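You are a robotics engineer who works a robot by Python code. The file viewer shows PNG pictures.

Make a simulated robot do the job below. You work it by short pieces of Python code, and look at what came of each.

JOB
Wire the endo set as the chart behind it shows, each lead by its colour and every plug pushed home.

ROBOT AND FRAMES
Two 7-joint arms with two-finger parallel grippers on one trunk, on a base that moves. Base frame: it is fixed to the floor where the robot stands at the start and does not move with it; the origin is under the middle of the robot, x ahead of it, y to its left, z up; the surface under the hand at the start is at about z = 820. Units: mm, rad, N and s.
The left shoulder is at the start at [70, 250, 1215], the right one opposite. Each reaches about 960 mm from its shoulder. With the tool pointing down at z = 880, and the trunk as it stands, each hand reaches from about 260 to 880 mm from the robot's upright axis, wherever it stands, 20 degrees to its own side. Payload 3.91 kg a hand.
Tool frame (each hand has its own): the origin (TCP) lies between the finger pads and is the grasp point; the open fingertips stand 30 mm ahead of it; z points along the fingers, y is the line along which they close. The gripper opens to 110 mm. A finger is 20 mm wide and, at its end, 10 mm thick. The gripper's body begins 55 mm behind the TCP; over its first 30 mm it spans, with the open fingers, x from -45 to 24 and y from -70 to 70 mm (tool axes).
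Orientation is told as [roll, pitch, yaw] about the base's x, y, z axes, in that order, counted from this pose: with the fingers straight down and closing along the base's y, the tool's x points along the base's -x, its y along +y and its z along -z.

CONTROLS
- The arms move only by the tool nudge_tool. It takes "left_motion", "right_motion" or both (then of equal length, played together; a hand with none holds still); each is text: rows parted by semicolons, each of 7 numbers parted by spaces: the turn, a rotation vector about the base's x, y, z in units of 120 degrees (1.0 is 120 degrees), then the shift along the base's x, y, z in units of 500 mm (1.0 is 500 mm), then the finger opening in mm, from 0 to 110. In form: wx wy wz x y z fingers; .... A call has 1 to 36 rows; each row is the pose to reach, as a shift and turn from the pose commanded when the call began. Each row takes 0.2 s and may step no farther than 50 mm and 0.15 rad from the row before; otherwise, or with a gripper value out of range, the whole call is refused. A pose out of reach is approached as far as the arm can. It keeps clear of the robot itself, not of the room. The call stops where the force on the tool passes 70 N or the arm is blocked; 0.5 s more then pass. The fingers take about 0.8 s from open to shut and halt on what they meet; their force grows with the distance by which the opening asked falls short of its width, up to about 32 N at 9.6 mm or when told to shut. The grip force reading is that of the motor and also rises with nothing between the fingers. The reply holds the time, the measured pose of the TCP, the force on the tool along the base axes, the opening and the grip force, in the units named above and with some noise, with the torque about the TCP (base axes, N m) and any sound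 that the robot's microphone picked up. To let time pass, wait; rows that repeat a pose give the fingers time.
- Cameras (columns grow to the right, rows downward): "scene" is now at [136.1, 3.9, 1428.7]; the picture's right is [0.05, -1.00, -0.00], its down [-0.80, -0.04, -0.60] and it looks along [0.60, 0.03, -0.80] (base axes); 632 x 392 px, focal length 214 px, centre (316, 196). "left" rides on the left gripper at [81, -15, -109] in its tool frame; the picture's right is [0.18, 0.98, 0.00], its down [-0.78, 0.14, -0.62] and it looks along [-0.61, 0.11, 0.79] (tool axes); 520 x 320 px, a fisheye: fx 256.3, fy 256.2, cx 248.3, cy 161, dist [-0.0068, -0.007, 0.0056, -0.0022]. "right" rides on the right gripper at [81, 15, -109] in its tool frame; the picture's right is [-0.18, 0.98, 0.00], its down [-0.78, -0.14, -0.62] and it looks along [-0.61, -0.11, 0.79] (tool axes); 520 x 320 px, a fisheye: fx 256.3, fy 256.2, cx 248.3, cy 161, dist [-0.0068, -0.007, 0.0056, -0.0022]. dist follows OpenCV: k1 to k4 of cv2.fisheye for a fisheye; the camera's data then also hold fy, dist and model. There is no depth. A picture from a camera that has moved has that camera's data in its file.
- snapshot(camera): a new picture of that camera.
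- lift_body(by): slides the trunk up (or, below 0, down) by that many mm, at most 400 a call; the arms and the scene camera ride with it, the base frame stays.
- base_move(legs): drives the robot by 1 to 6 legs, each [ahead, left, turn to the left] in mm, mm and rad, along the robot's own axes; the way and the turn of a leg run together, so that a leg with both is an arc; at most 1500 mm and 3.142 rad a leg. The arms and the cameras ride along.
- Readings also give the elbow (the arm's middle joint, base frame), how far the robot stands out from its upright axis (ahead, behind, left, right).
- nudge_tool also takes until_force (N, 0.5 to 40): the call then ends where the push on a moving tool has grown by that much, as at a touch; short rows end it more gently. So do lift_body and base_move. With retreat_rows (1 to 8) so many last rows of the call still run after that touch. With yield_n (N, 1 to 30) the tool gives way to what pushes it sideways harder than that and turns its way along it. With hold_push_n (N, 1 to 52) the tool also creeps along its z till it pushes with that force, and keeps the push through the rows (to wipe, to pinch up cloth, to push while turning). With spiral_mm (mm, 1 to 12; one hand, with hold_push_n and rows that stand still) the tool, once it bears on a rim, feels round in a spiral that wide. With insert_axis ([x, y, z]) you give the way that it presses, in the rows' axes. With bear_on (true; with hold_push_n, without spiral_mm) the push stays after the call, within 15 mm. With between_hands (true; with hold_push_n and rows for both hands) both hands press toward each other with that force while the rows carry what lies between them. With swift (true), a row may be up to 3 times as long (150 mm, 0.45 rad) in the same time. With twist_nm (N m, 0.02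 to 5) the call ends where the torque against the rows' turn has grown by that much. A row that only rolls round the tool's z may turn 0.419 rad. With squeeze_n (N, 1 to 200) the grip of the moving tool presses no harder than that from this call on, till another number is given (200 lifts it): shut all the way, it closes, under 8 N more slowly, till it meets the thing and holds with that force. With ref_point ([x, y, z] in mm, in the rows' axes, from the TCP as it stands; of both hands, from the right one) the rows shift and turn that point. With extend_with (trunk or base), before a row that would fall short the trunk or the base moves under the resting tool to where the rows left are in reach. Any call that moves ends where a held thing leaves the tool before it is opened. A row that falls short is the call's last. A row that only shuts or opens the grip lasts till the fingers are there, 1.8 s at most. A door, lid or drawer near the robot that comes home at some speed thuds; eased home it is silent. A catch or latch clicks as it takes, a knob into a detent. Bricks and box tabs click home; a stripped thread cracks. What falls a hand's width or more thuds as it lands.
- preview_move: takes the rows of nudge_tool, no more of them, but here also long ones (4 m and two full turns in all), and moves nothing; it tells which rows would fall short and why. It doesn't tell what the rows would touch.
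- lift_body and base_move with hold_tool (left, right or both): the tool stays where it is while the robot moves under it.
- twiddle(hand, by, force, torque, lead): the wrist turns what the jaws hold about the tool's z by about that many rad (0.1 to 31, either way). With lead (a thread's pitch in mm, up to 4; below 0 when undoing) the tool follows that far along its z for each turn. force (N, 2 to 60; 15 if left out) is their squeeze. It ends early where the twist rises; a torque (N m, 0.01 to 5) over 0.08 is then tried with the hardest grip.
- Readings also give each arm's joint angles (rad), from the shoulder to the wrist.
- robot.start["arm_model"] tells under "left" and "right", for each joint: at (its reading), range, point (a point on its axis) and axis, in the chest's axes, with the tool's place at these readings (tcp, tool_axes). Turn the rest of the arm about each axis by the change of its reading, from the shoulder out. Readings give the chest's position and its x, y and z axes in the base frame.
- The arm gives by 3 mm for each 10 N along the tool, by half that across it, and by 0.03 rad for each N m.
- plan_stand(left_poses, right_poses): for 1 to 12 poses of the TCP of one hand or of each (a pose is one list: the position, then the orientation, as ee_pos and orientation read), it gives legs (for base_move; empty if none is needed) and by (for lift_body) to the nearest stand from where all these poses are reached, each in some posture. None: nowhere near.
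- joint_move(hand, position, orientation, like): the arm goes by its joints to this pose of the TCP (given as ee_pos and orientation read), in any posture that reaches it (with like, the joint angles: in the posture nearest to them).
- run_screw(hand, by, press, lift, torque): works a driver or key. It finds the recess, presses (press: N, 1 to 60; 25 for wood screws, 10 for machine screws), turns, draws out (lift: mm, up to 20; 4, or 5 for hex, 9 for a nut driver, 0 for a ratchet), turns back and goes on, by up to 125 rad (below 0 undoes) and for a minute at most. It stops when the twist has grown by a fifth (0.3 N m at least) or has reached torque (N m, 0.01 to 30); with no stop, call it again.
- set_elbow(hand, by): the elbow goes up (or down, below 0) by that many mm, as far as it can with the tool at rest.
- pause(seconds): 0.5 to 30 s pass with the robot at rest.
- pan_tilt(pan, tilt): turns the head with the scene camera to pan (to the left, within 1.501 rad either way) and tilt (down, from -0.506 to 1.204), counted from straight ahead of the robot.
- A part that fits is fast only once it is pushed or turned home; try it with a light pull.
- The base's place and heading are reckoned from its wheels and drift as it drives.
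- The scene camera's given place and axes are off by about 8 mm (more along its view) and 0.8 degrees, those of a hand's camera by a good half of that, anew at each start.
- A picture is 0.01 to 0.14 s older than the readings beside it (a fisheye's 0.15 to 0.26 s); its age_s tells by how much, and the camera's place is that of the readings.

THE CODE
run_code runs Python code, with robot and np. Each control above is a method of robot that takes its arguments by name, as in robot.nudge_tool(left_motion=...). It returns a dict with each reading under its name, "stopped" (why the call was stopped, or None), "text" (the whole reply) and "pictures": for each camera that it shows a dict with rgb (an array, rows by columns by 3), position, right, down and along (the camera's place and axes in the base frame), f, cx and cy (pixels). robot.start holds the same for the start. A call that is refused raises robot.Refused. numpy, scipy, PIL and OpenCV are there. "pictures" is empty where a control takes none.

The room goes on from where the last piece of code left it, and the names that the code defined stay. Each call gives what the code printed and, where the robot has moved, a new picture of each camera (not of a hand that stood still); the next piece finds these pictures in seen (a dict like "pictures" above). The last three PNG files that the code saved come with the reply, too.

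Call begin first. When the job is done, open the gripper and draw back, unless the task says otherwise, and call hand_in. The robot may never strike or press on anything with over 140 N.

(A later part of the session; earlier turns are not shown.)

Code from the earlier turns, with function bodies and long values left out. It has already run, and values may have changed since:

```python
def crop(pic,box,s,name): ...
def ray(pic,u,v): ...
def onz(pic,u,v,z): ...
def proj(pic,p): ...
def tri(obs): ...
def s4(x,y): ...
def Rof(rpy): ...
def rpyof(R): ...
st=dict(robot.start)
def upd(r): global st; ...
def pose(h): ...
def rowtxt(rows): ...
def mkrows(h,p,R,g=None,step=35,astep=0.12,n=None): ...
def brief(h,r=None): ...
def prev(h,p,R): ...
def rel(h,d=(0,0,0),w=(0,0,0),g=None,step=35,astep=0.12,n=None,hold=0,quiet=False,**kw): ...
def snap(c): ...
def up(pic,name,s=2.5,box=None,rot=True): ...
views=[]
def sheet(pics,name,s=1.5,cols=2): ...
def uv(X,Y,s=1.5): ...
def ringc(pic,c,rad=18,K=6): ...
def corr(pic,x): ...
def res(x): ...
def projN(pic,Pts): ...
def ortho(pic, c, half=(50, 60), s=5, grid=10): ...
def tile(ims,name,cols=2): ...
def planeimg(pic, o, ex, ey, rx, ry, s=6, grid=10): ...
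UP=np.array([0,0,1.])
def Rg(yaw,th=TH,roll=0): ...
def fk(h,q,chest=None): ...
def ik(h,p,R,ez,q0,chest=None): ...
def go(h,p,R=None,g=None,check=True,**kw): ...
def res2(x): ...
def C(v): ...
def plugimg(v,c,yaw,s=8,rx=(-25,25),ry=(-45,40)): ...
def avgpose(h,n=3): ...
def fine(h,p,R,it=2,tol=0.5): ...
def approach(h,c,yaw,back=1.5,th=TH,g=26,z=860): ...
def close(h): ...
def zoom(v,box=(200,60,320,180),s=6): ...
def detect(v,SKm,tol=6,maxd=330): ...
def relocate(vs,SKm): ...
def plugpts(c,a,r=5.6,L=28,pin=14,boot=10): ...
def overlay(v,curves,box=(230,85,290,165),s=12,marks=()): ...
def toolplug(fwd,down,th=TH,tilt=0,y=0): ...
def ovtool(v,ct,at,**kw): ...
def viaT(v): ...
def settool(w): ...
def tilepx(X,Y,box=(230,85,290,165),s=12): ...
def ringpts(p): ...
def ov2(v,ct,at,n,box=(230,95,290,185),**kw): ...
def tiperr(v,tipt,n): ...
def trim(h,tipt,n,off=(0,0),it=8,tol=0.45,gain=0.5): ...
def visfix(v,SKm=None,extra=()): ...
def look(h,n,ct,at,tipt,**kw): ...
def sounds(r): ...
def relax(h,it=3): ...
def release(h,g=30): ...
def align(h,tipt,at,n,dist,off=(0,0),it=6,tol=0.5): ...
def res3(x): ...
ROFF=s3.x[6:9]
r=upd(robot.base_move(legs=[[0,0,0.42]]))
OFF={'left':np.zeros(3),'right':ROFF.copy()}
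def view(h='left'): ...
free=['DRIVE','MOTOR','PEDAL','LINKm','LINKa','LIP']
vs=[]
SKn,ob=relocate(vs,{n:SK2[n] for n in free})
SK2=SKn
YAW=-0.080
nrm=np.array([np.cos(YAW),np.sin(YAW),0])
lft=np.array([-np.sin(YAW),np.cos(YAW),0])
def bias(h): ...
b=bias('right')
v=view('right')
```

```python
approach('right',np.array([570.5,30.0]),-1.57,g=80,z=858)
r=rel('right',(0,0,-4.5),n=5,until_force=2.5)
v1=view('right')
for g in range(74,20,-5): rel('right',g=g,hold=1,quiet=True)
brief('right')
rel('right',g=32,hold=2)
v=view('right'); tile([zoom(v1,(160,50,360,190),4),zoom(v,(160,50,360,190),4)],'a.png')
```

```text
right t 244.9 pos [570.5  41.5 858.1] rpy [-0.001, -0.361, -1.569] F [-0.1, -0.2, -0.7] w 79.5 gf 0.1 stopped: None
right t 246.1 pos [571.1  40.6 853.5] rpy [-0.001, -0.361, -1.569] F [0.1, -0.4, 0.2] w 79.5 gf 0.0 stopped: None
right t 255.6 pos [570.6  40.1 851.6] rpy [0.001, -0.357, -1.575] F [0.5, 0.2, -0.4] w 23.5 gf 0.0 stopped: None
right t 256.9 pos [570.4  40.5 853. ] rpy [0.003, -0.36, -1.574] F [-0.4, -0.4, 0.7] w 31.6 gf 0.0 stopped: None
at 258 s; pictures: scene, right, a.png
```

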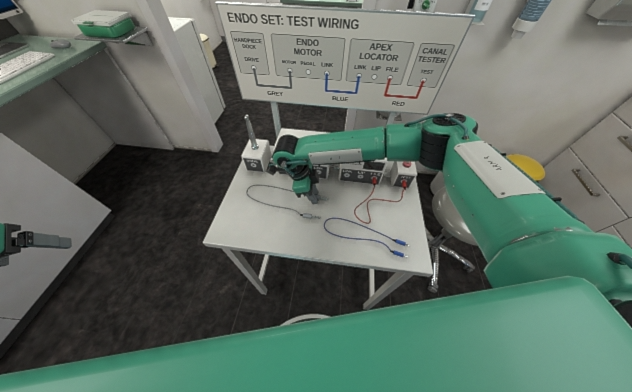

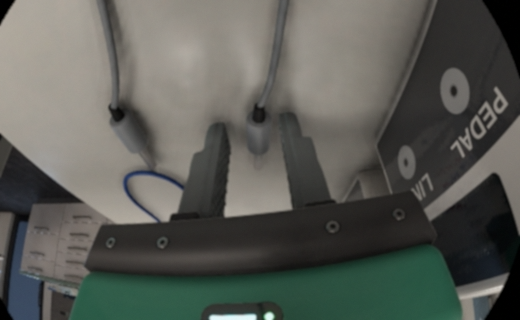

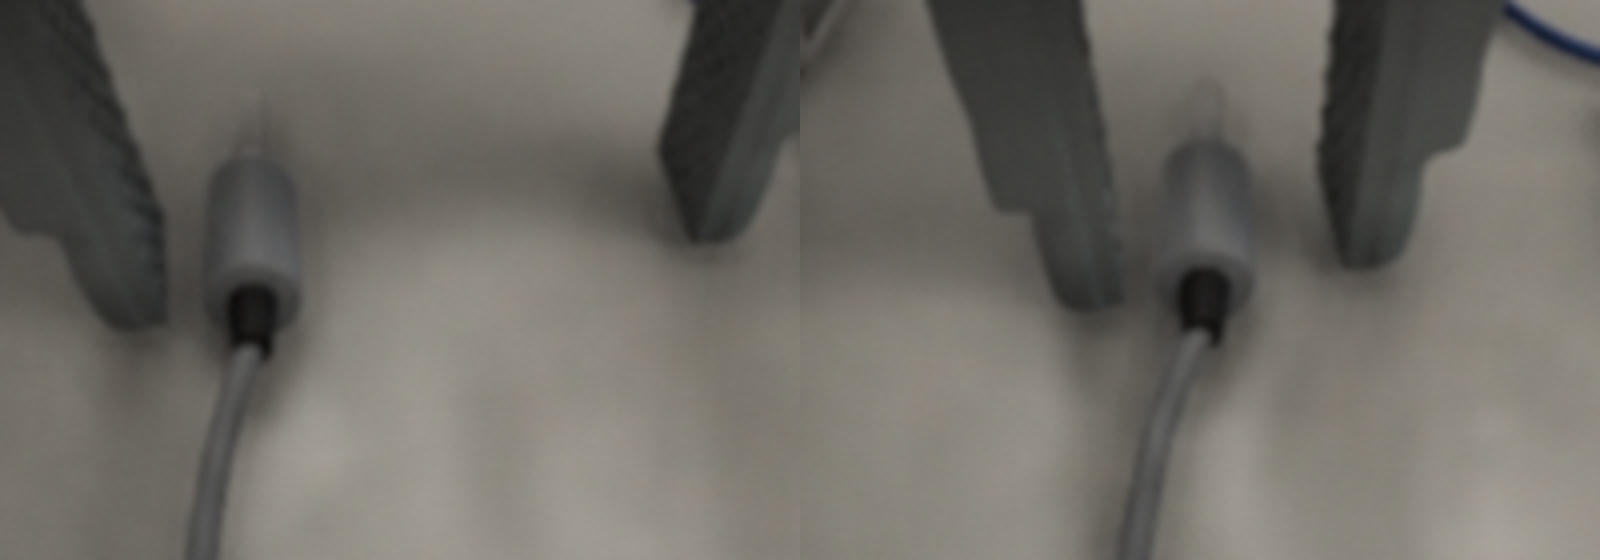

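```python
rel('right',(0.5,1.5,0))
rel('right',(0,0,-5),n=6,until_force=2.5); rel('right',(0,0,0.3))
close('right'); v0=view('right'); print(v0['tp'],rpyof(v0['tR']))
rel('right',(-15,10,50),step=10); vgrip=view('right')
GREY=dict(r=7.2,L=28,pin=30)
RB=(222,85,282,175)
ctg,atg=toolplug(11,24.5)
tile([ovtool(v0,ctg,atg,box=RB,**GREY),ovtool(vgrip,ctg,atg,box=RB,**GREY)],'a.png')
```

```text
right t 258.0 pos [573.   42.1 853.1] rpy [0.001, -0.36, -1.574] F [-0.2, 0.8, 0.2] w 31.6 gf 0.1 stopped: None
right t 259.5 pos [572.1  41.  851.6] rpy [0.003, -0.36, -1.574] F [-0.1, -0.2, 0.0] w 31.6 gf 0.2 stopped: stopped in row 5 (right hand): the force on the tool changed by as much as was asked; the commanded pose now lies on the row's line, as far along as the tool got
right t 259.7 pos [572.1  41.1 851.6] rpy [0.003, -0.36, -1.574] F [-0.7, -1.0, 1.0] w 31.6 gf 0.0 stopped: None
right t 262.9 pos [571.7  42.1 852.3] rpy [0.004, -0.364, -1.576] F [0.6, -0.3, -0.3] w 13.6 gf 29.1 stopped: None
[569.38  41.68 854.2 ] [ 0.01 -0.36 -1.58]
right t 265.1 pos [557.7  52.4 901. ] rpy [0.004, -0.364, -1.576] F [-0.4, 0.7, -0.5] w 13.6 gf 28.6 stopped: None
at 266 s; pictures: scene, right, a.png
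```

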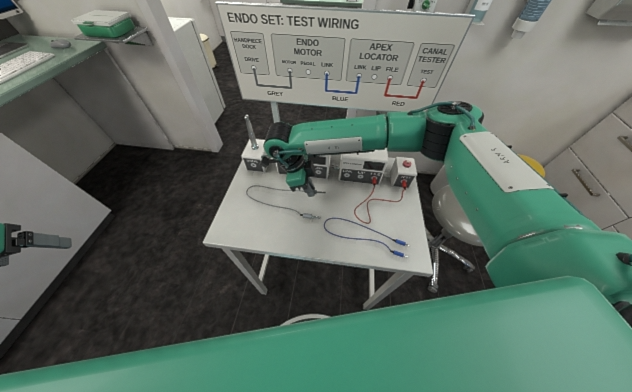

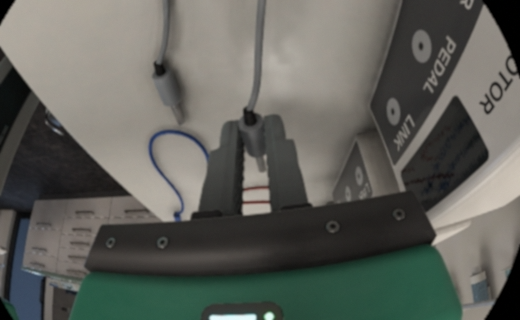

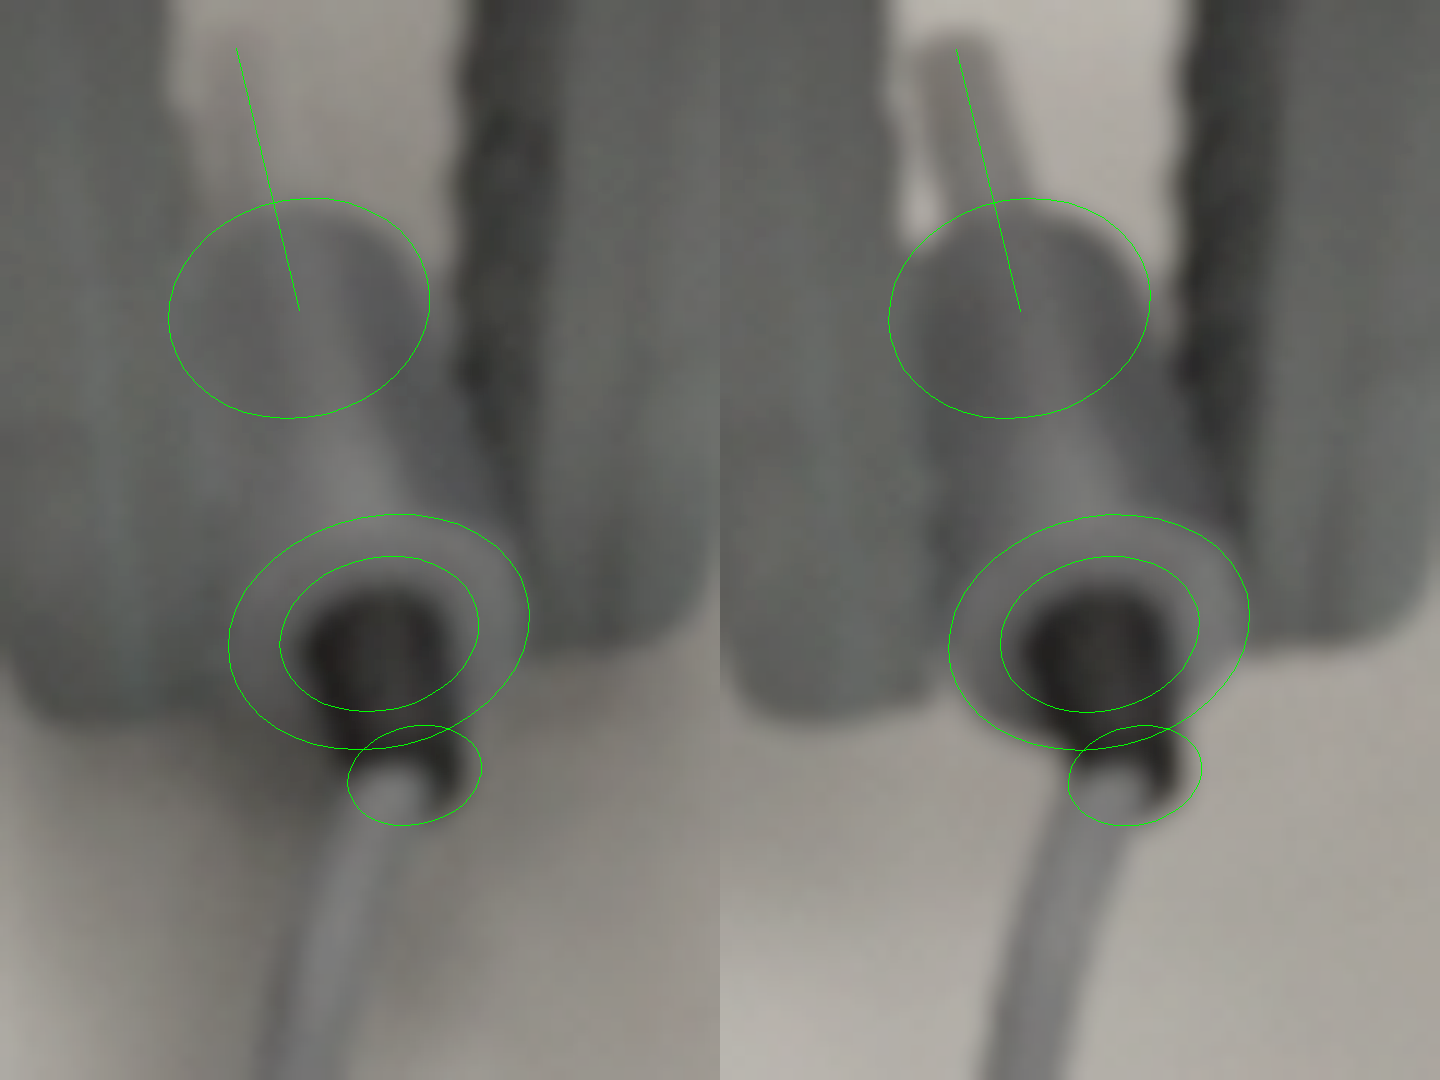

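```python
ctg,atg=toolplug(10.4,24.6); tipg=ctg+44*atg
go('right',[530,100,980],Rg(-1.2),step=20,astep=0.08)
go('right',[500,230,1010],Rg(-0.3),step=20,astep=0.08); va=view('right')
go('right',[560,255,915],Rg(YAW),step=15,astep=0.08); vb=view('right')
S=snap('scene'); crop(S,(180,110,450,280),4,'b.png'); up(vb,'a.png')
```

```text
right t 267.3 pos [530.3 100.2 981.6] rpy [0.003, -0.36, -1.205] F [-0.1, 0.5, -0.6] w 13.7 gf 28.5 stopped: None
right t 270.0 pos [ 500.7  229.6 1009.5] rpy [-0.006, -0.357, -0.292] F [0.7, -0.7, -0.1] w 13.7 gf 28.6 stopped: None
right t 272.7 pos [559.4 254.  916.2] rpy [0.007, -0.359, -0.082] F [0.6, -0.7, -0.8] w 13.7 gf 29.1 stopped: None
at 273 s; pictures: scene, right, b.png, a.png
```

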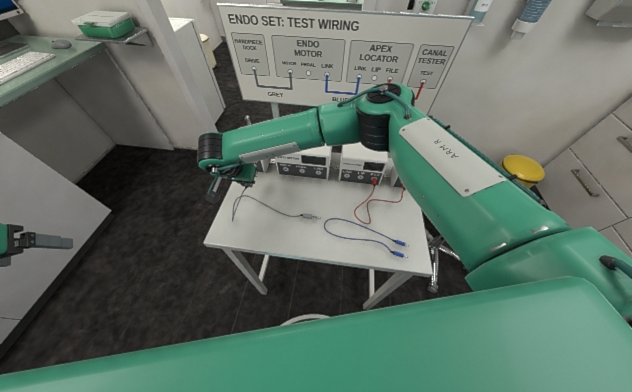

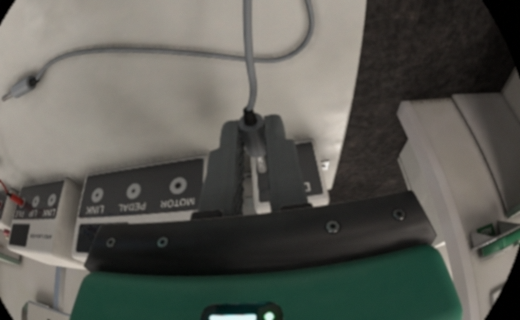

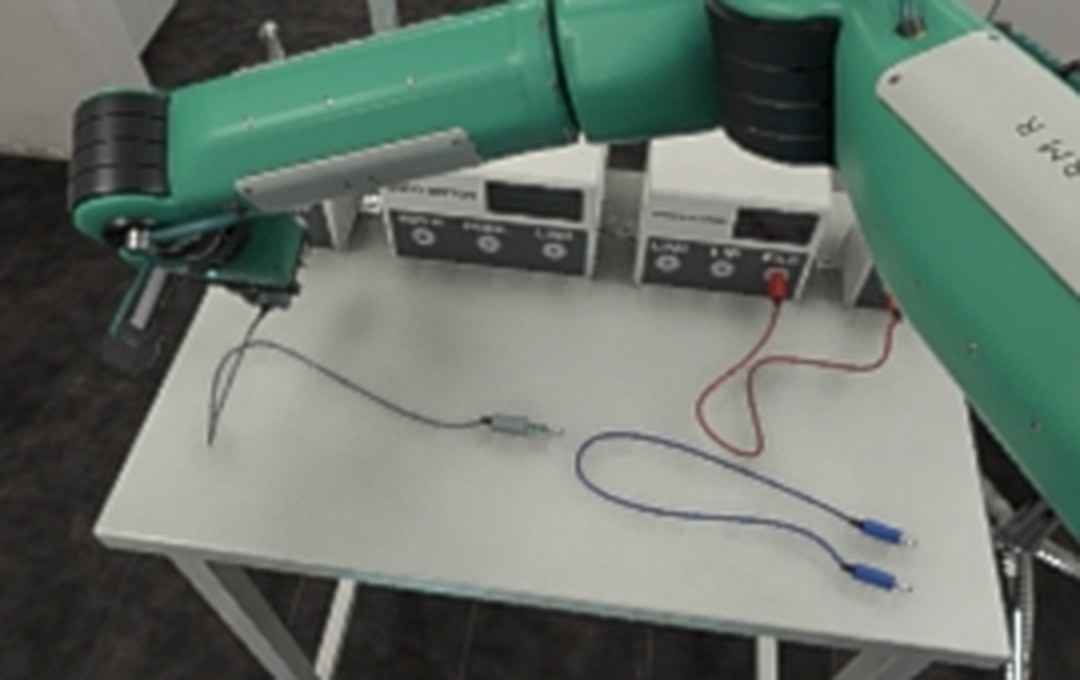

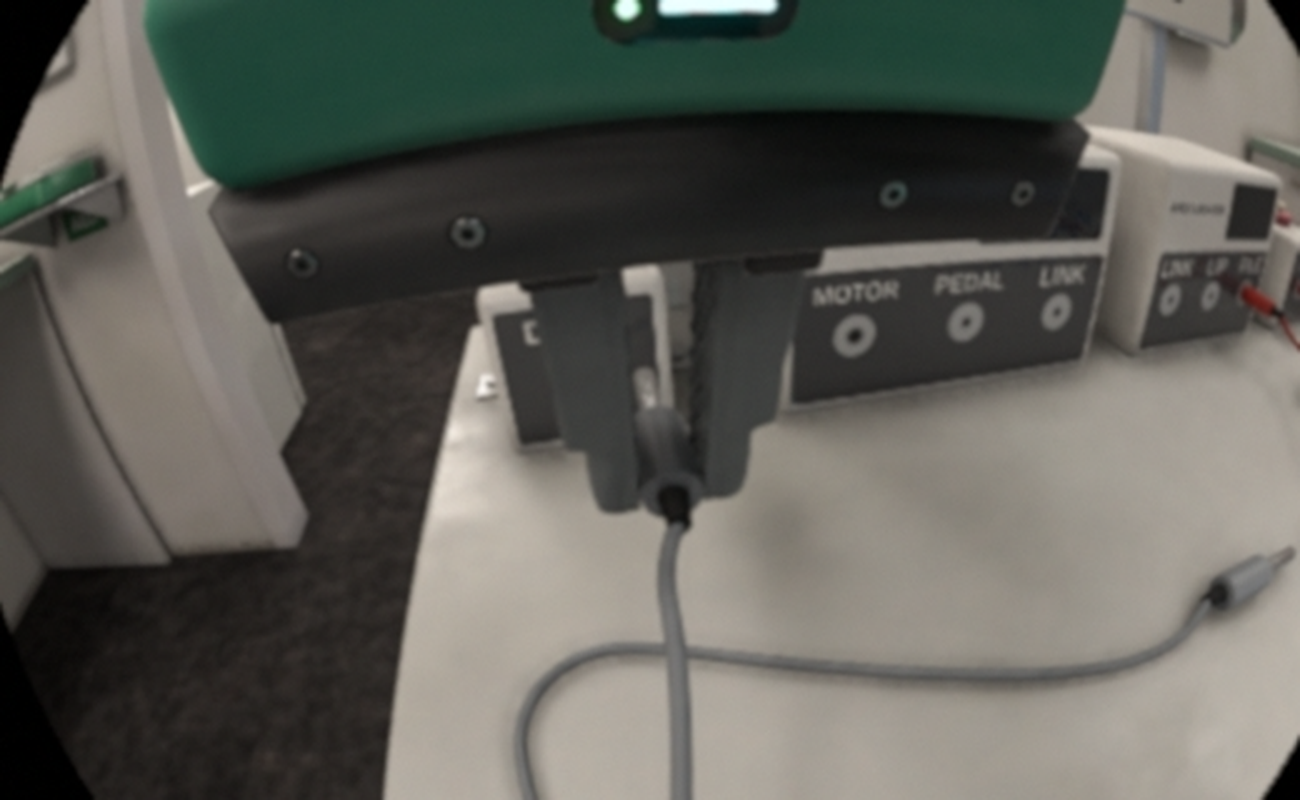

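```python
def ov3(v,ct,at,n,box=(222,105,292,195),**kw): return overlay(v,plugpts(v['tp']+v['tR']@ct,v['tR']@at,**kw)+ringpts(SK2[n]),box=box,s=11)
va=align('right',tipg,atg,'DRIVE',20,it=2)
v=align('right',tipg,atg,'DRIVE',6)
tile([ov3(va,ctg,atg,'DRIVE',**GREY),ov3(v,ctg,atg,'DRIVE',**GREY)],'a.png')
```

```text
[-44.35 -21.28  30.71] ['MOTOR', 'PEDAL', 'LINKm'] 0.11 [-7.  0.  4.]
[-1.16  0.37 -0.77] ['MOTOR', 'PEDAL', 'LINKm'] 0.07 [-7. -1.  4.]
[-0.63  0.77  0.22] ['MOTOR', 'PEDAL', 'LINKm'] 0.07 [-8. -0.  3.]
right t 277.3 pos [604.6 271.8 884.3] rpy [0.007, -0.357, -0.08] F [-0.8, 0.1, -0.3] w 13.7 gf 29.0 stopped: None
[-14.62   0.72   0.18] ['MOTOR', 'PEDAL', 'LINKm'] 0.08 [-8. -0.  3.]
[ 0.03 -0.67 -0.48] ['MOTOR', 'PEDAL', 'LINKm'] 0.08 [-7. -1.  3.]
[ 0.06  0.23 -0.9 ] ['MOTOR', 'PEDAL', 'LINKm'] 0.09 [-7. -3.  4.]
[-0.04  0.35 -0.19] ['MOTOR', 'PEDAL', 'LINKm'] 0.08 [-6.  0.  4.]
right t 281.4 pos [619.2 270.4 885. ] rpy [0.009, -0.358, -0.083] F [-0.2, 0.1, -0.2] w 13.7 gf 28.8 stopped: None
at 281 s; pictures: scene, right, a.png
```

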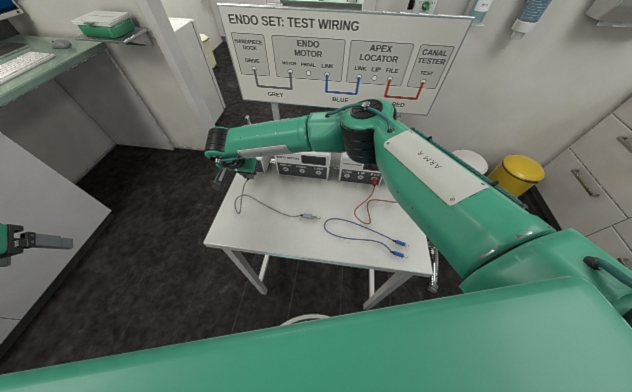

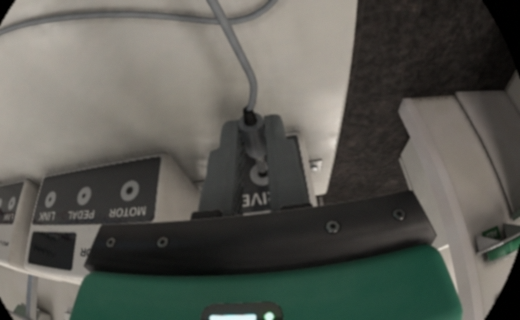

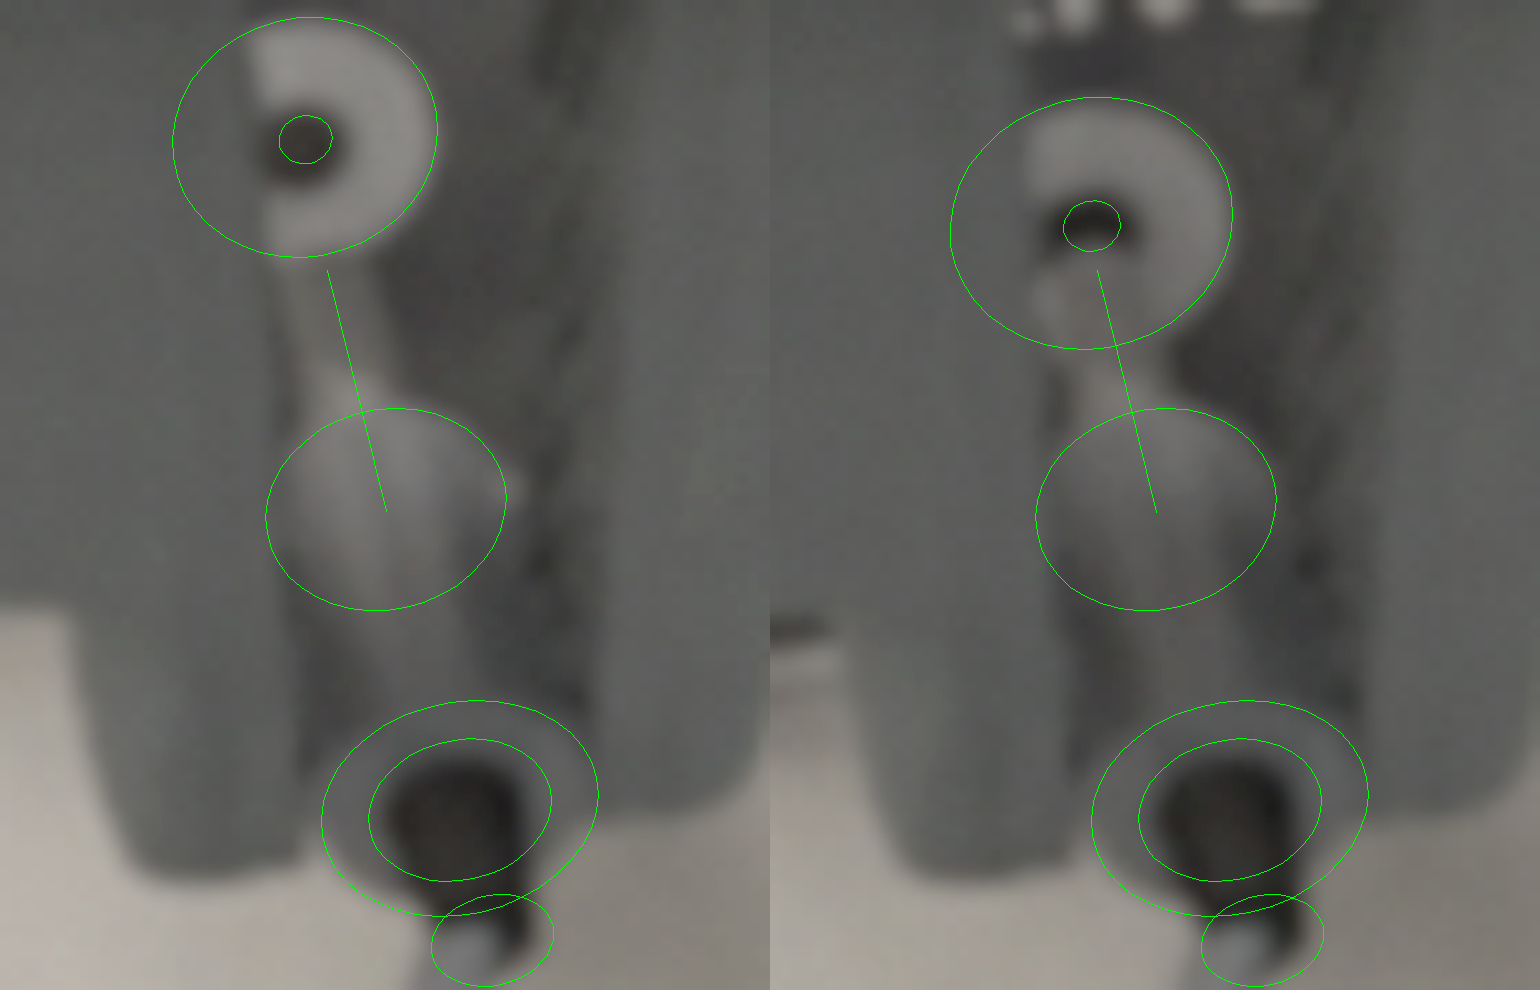

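```python
r=rel('right',16*nrm-0.4*UP,n=16,until_force=8); sounds(r)
v=look('right','DRIVE',ctg,atg,tipg)
tile([ov3(v,ctg,atg,'DRIVE',**GREY)],'a.png',cols=1)
```

```text
right t 284.9 pos [633.1 269.5 884.9] rpy [0.007, -0.357, -0.084] F [-1.8, -1.5, -1.9] w 13.6 gf 29.1 stopped: None
tip [ 9.2   0.12 -0.12] ['MOTOR', 'PEDAL', 'LINKm'] 0.07 F [-2.0, -1.3, -1.9] T [-0.01, 0.14, -0.08] w 13.6
at 286 s; pictures: scene, right, a.png
```

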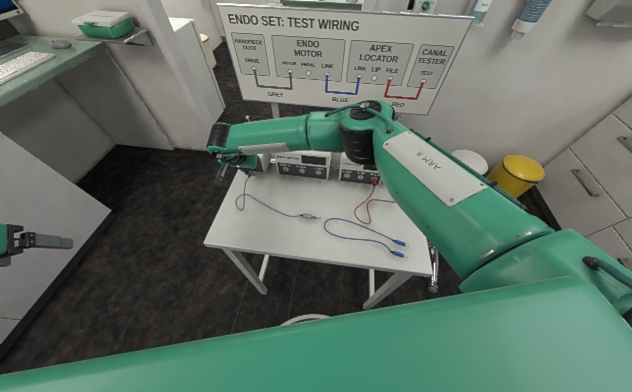

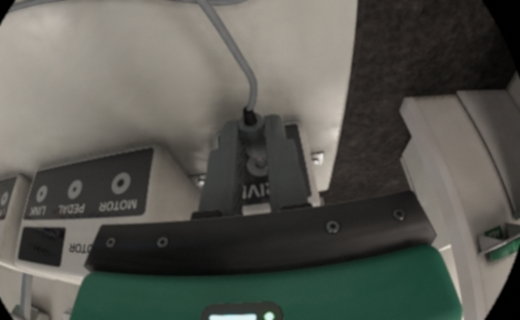

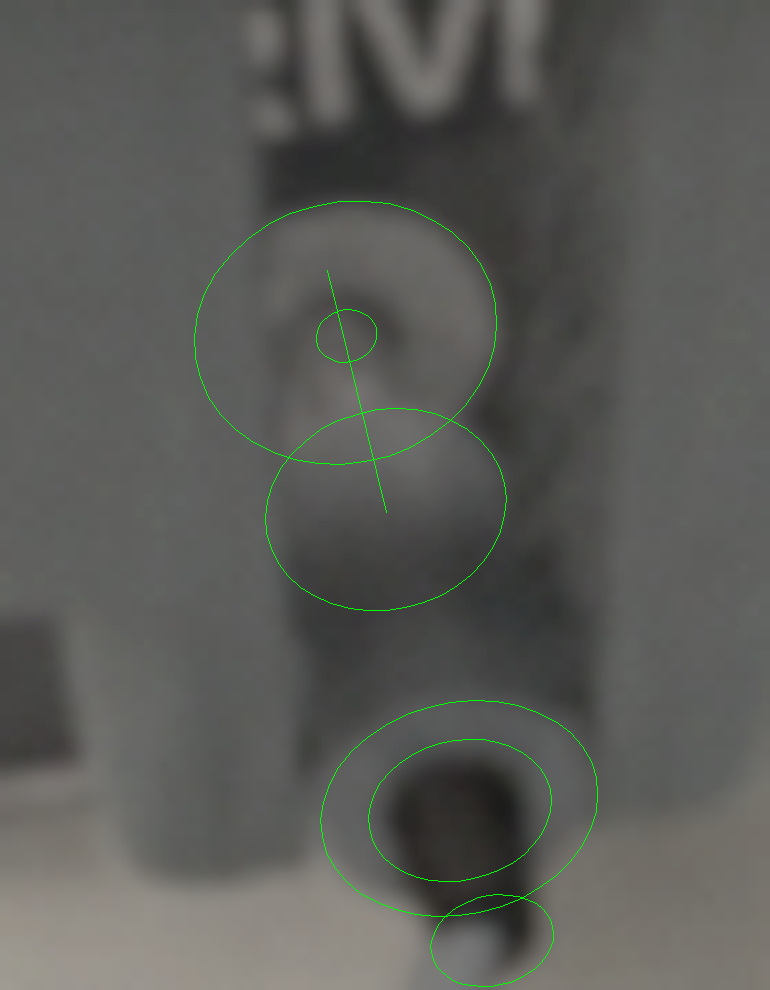

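```python
r=rel('right',12*nrm-0.5*UP-0.3*lft,n=12,until_force=12); sounds(r)
v=look('right','DRIVE',ctg,atg,tipg)
if not r['stopped']:
    F=np.array(st['right_contact_force'])
    r=rel('right',14*nrm+0.15*((F@lft)*lft+F[2]*UP),n=16,until_force=15); sounds(r)
    v=look('right','DRIVE',ctg,atg,tipg)
tile([ov3(v,ctg,atg,'DRIVE',**GREY)],'a.png',cols=1)
```

```text
right t 288.2 pos [643.8 268.6 884.8] rpy [0.007, -0.352, -0.081] F [-7.3, -2.1, -1.6] w 13.6 gf 28.6 stopped: None
tip [18.61 -0.26 -0.52] ['MOTOR', 'PEDAL', 'LINKm'] 0.08 F [-7.7, -1.1, 0.1] T [-0.02, 0.18, -0.09] w 13.6
right t 292.1 pos [653.6 267.7 885.2] rpy [0.003, -0.344, -0.083] F [-14.5, -3.9, 0.1] w 13.7 gf 28.9 stopped: None
  > heard: snap
tip [29.73 -0.3  -0.63] ['MOTOR', 'PEDAL', 'LINKm'] 0.09 F [-15.2, -4.2, 0.0] T [-0.14, 0.27, -0.14] w 13.7
at 293 s; pictures: scene, right, a.png
```

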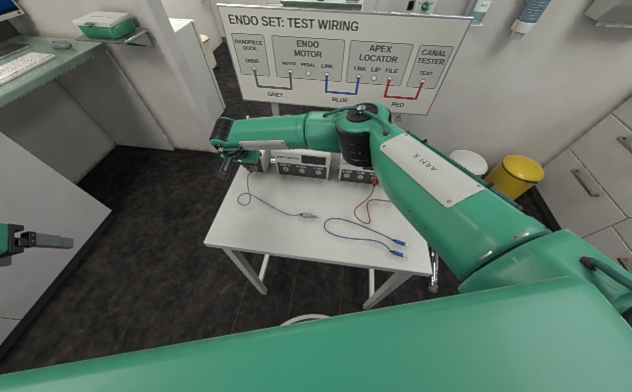

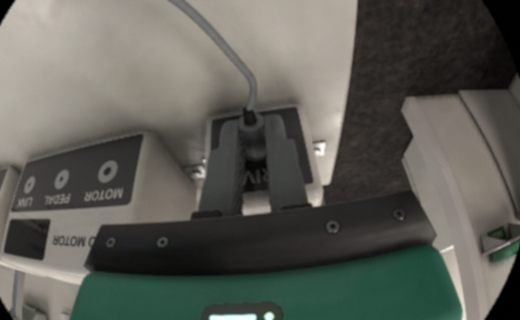

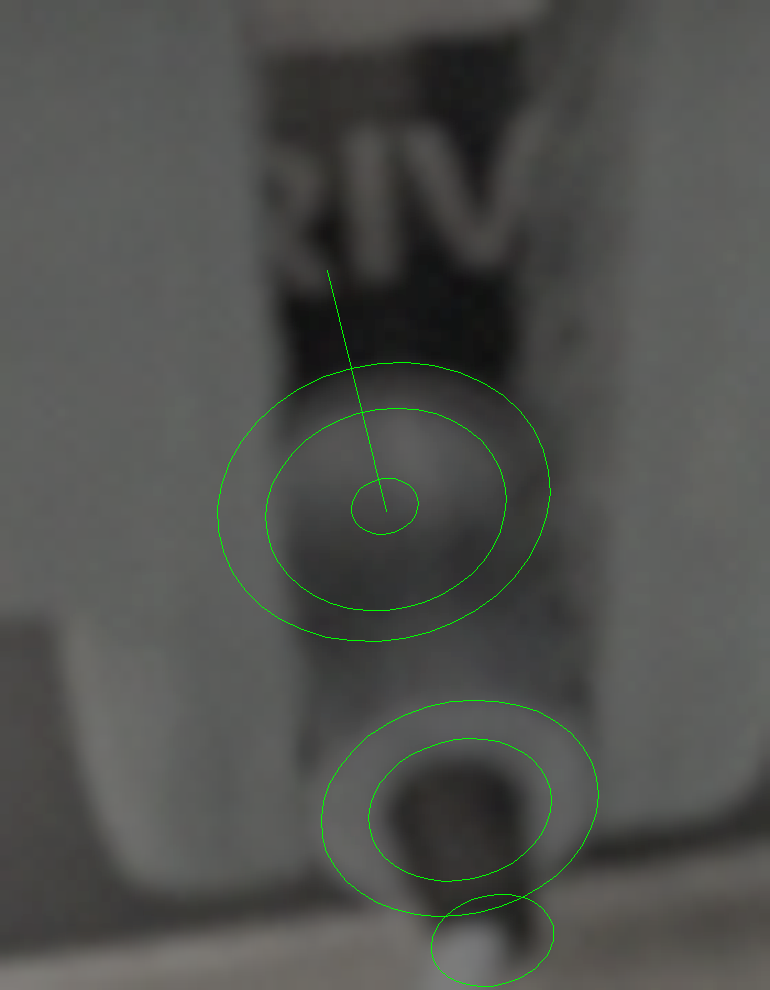

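```python
r=rel('right',2.5*nrm-0.7*lft,n=3,until_force=8); sounds(r)
v=look('right','DRIVE',ctg,atg,tipg)
release('right',g=34)
go('right',[590,240,935],Rg(0.3),g=90); v=view('right')
c=proj(C(v),SK2['DRIVE']).astype(int); z1=zoom(v,(c[0]-50,c[1]-60,c[0]+50,c[1]+40),7)
go('right',[520,130,950],Rg(-0.9),g=32)
go('right',[500,66,885],Rg(-1.7)); v=view('right')
tile([z1,plugimg(v,(495,52,830),-1.7,ry=(-55,35))],'a.png')
```

```text
right t 293.6 pos [653.7 267.6 885.3] rpy [0.002, -0.343, -0.081] F [-17.9, -2.0, 0.5] w 13.6 gf 28.8 stopped: None
tip [29.28  0.23 -0.23] ['MOTOR', 'PEDAL', 'LINKm'] 0.06 F [-18.2, -2.5, -0.3] T [-0.08, 0.34, -0.17] w 13.6
right t 297.3 pos [654.6 267.3 883.9] rpy [0.012, -0.356, -0.078] F [-3.0, 2.7, 0.2] w 13.6 gf 29.1 stopped: None
right t 300.2 pos [656.  265.2 883.7] rpy [0.004, -0.355, -0.083] F [0.7, -0.4, 0.1] w 33.7 gf 0.0 stopped: None
right t 301.6 pos [644.2 266.4 929. ] rpy [0.005, -0.362, -0.085] F [-0.3, -0.6, 0.7] w 33.7 gf 0.1 stopped: None
right t 302.9 pos [589.7 239.4 934.2] rpy [0.004, -0.353, 0.304] F [0.1, -1.2, -0.1] w 89.4 gf 0.0 stopped: None
right t 306.1 pos [519.3 130.7 950.9] rpy [-0.002, -0.361, -0.9] F [0.4, 0.1, 0.3] w 32.0 gf 0.1 stopped: None
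right t 307.9 pos [500.4  66.1 884.4] rpy [-0.004, -0.365, -1.702] F [-0.7, 0.7, 0.0] w 32.0 gf 0.1 stopped: None
at 309 s; pictures: scene, right, a.png
```

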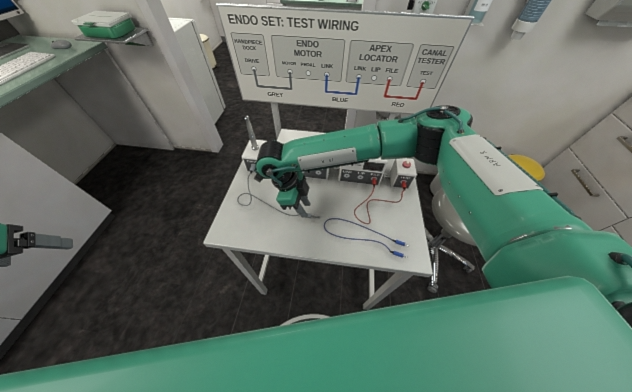

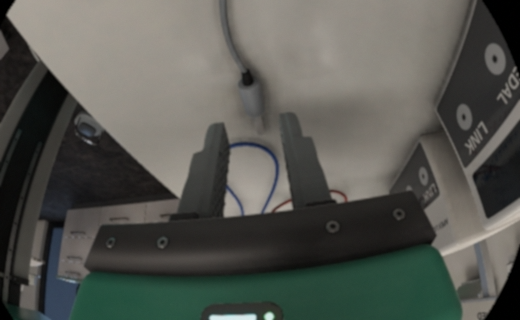

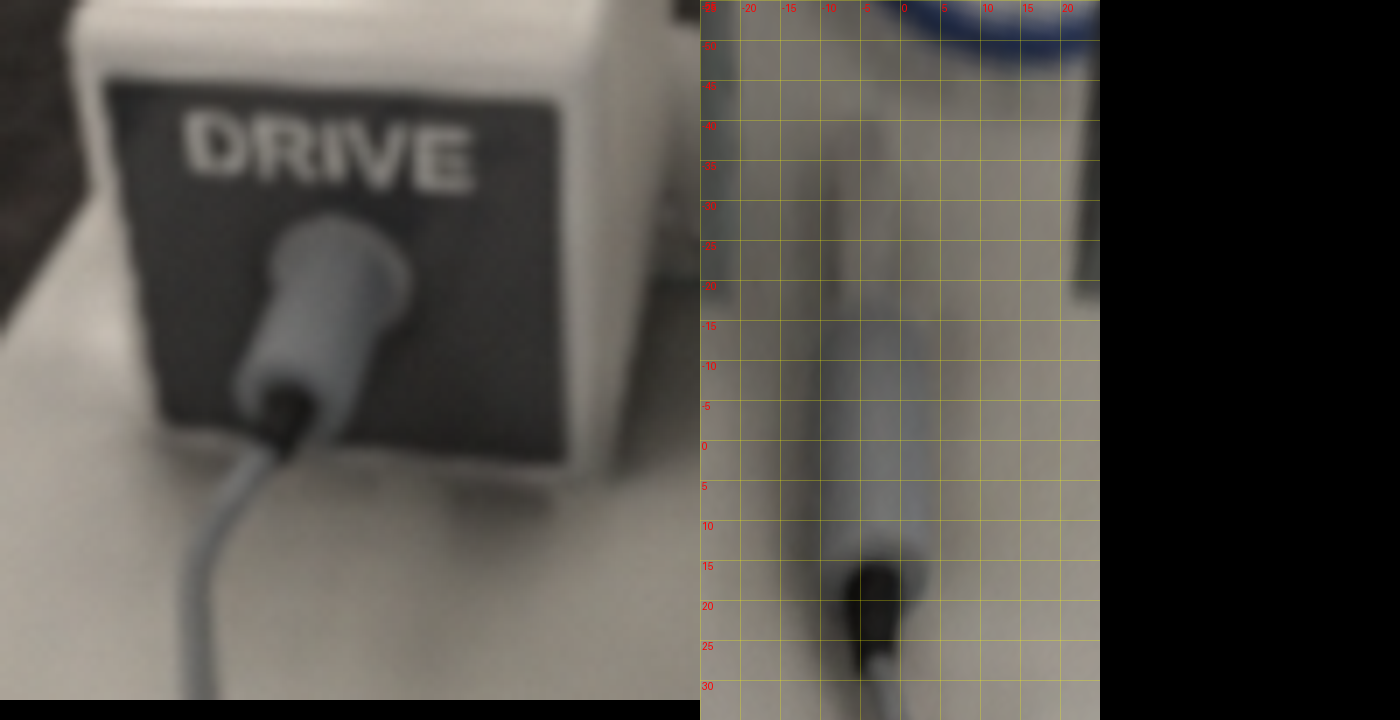

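```python
b=bias('right'); print(b)
approach('right',np.array([499.3,56.0])+b[:2],-1.68,g=32)
rel('right',(0,0,-13),n=13,until_force=2.5)
rel('right',(0,0,0.4))
v=view('right'); print(v['tp']); up(v,'b.png',s=6,box=(190,50,330,190))
```

```text
[ 0.52 -0.53 -2.59]
right t 313.0 pos [501.7  66.4 859.8] rpy [-0.003, -0.362, -1.675] F [0.5, -0.2, 0.8] w 32.0 gf 0.1 stopped: None
right t 315.6 pos [501.6  68.2 851.1] rpy [-0.003, -0.362, -1.675] F [0.6, 1.1, 0.8] w 32.0 gf 0.1 stopped: stopped in row 10 (right hand): the force on the tool changed by as much as was asked; the commanded pose now lies on the row's line, as far along as the tool got
right t 315.9 pos [501.6  68.3 851.1] rpy [-0.005, -0.362, -1.675] F [0.0, 0.5, 0.1] w 32.0 gf 0.0 stopped: None
[499.07  67.15 854.21]
at 317 s; pictures: scene, right, b.png
```

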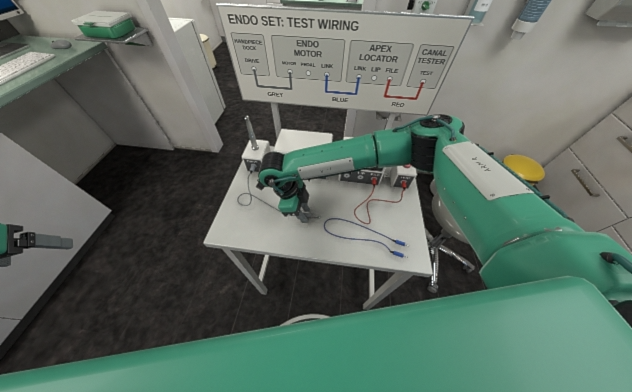

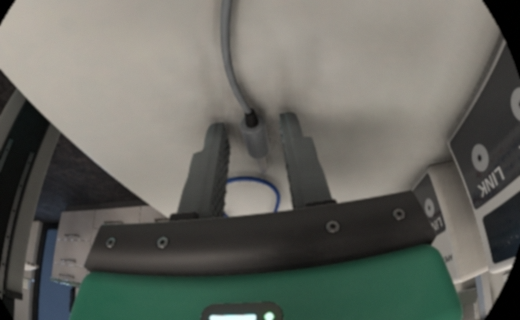

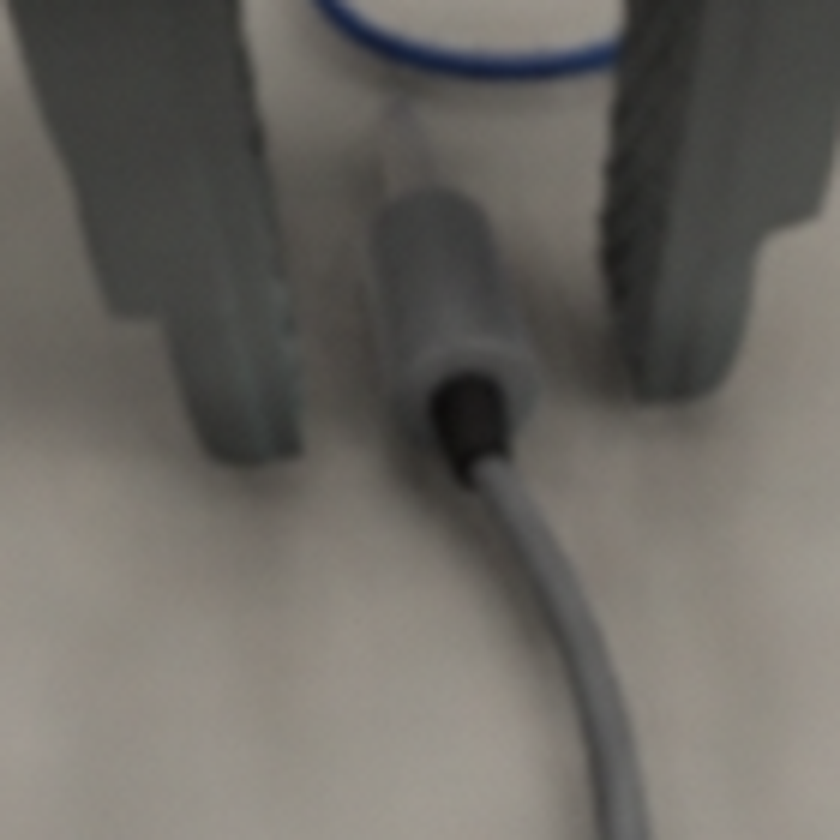

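```python
close('right'); v0=view('right')
rel('right',(0,5,45),step=10); vgrip=view('right')
go('right',[510,110,935],Rg(-0.9),step=15,astep=0.08)
go('right',[550,150,915],Rg(YAW),step=15,astep=0.08); va=view('right')
S=snap('scene'); crop(S,(180,110,450,280),4,'b.png')
tile([ovtool(vgrip,ctg,atg,box=RB,**GREY),ovtool(va,ctg,atg,box=RB,**GREY)],'a.png')
```

```text
right t 319.5 pos [501.8  67.3 851.8] rpy [0.003, -0.354, -1.685] F [0.0, 0.7, 0.0] w 13.4 gf 31.8 stopped: None
right t 321.6 pos [501.3  72.2 895.9] rpy [0.003, -0.356, -1.685] F [-0.6, 1.0, -0.5] w 13.4 gf 31.8 stopped: None
right t 324.4 pos [509.5 110.6 936. ] rpy [-0.003, -0.367, -0.898] F [-0.2, 0.3, 0.0] w 13.4 gf 32.2 stopped: None
right t 327.0 pos [551.  149.7 913.8] rpy [-0.002, -0.357, -0.076] F [0.0, -0.3, 0.7] w 13.4 gf 31.8 stopped: None
at 328 s; pictures: scene, right, b.png, a.png
```

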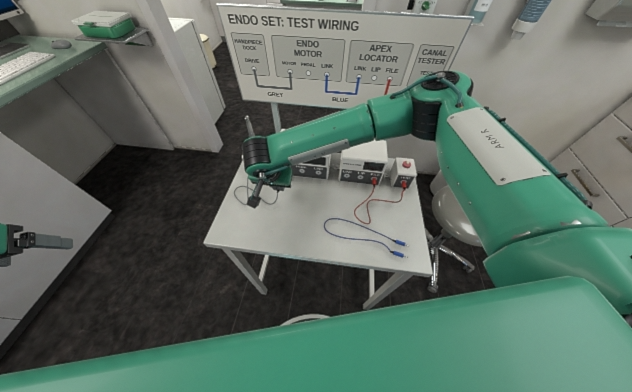

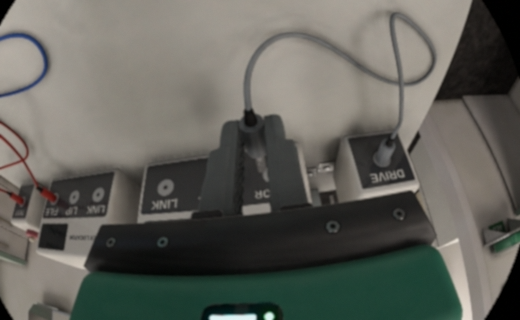

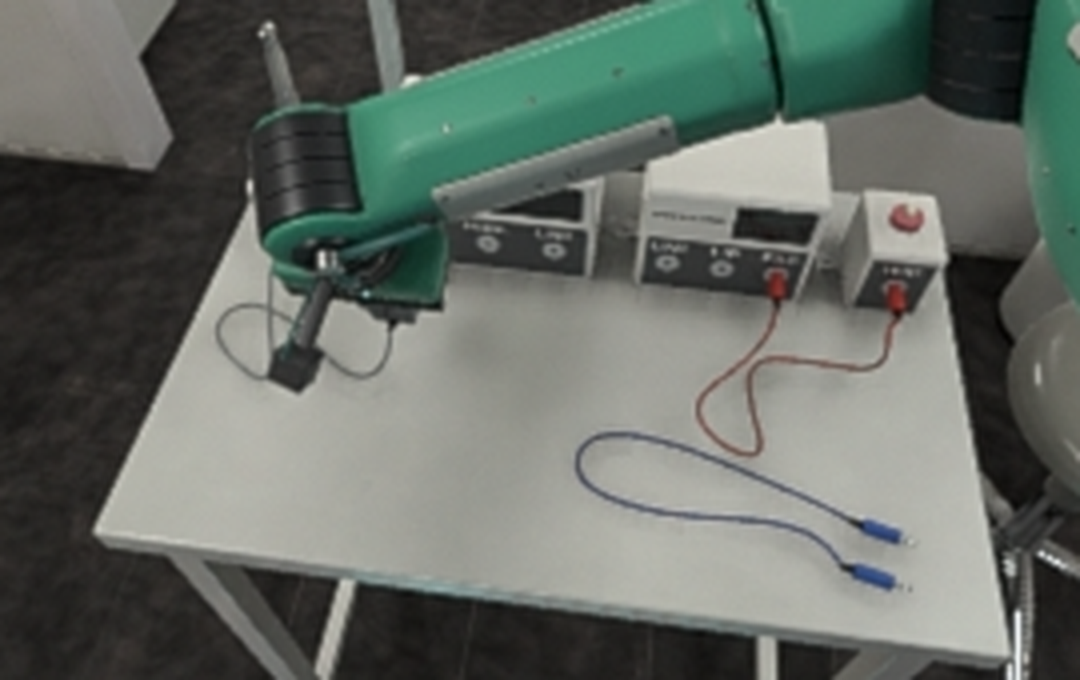

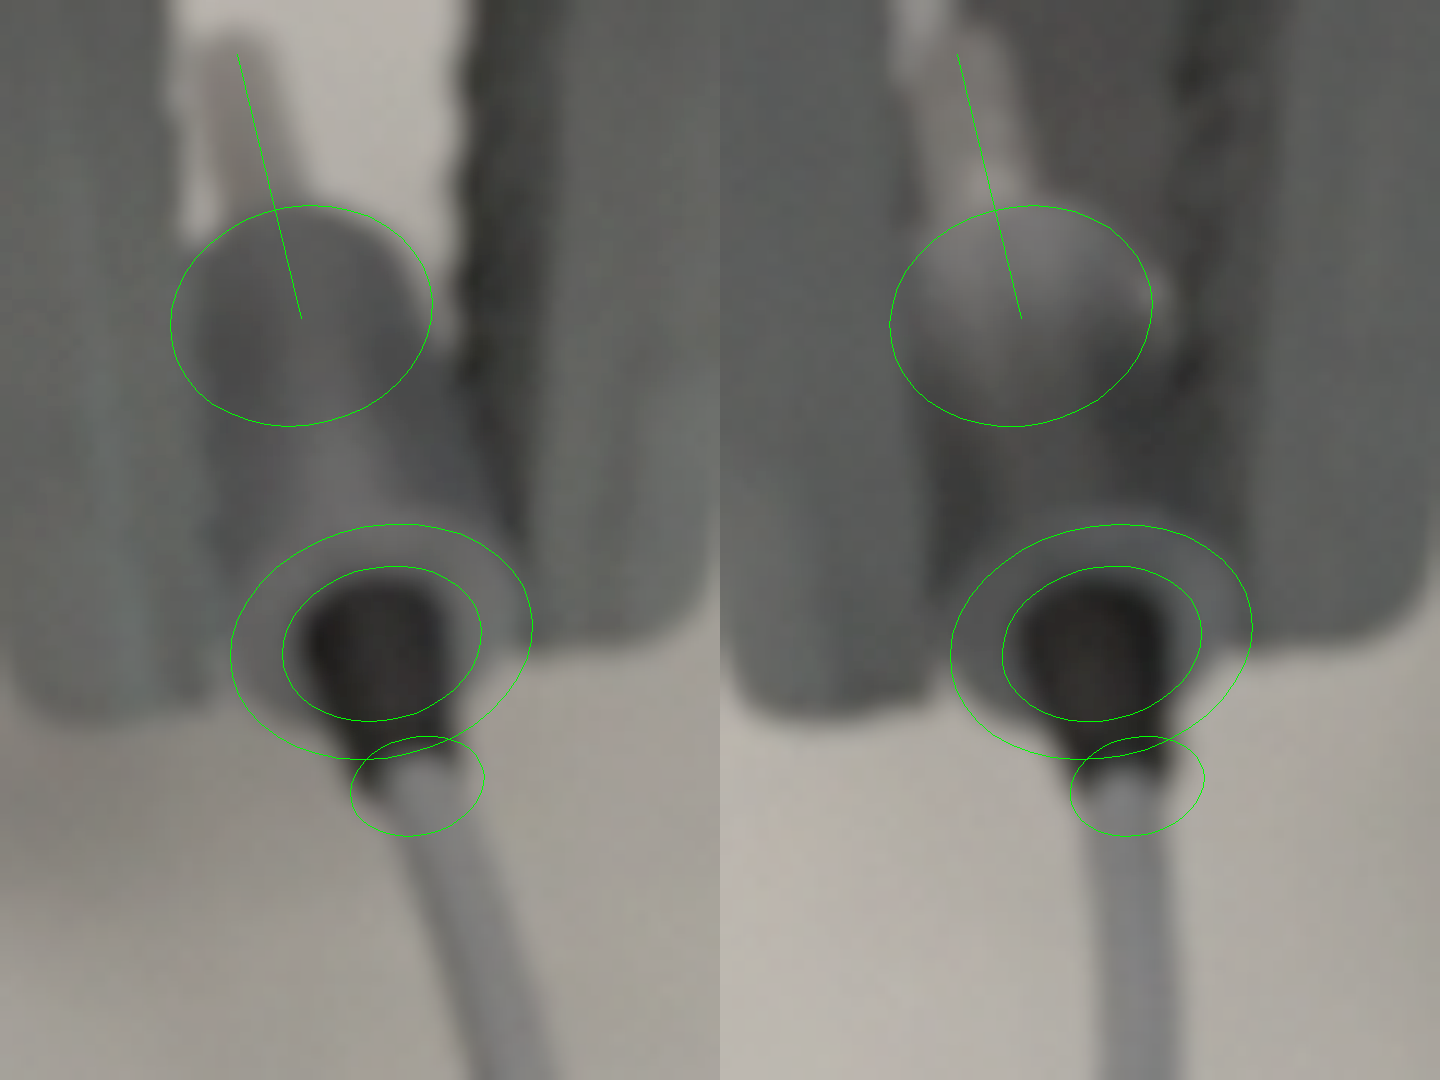

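```python
USED={'FILE','TEST','DRIVE'}
_detect=detect
def detect(v,SKm,**kw): return _detect(v,{n:p for n,p in SKm.items() if n not in USED},**kw)
USED.add('MOTOR')
va=align('right',tipg,atg,'MOTOR',20,it=1)
v=align('right',tipg,atg,'MOTOR',6,off=(0,-0.4))
tile([ov3(va,ctg,atg,'MOTOR',**GREY),ov3(v,ctg,atg,'MOTOR',**GREY)],'a.png')
```

```text
[-45.2   -6.4   29.93] ['LINKm', 'LINKa', 'LIP'] 0.07 [-3. -3. -2.]
[0.83 0.03 0.54] ['LINKm', 'LINKa', 'LIP'] 0.09 [-2. -4. -1.]
right t 330.4 pos [597.6 152.6 883.9] rpy [0.001, -0.356, -0.077] F [0.3, 0.9, -0.9] w 13.4 gf 31.9 stopped: None
[-13.39   0.2    0.88] ['LINKm', 'LINKa', 'LIP'] 0.1 [-2. -4. -1.]
[-1.16  0.02  0.02] ['PEDAL', 'LINKm', 'LINKa', 'LIP'] 0.09 [-2. -2. -1.]
right t 332.2 pos [610.2 150.8 883.8] rpy [0.001, -0.356, -0.077] F [-0.8, 0.3, -0.2] w 13.4 gf 32.2 stopped: None
at 332 s; pictures: scene, right, a.png
```

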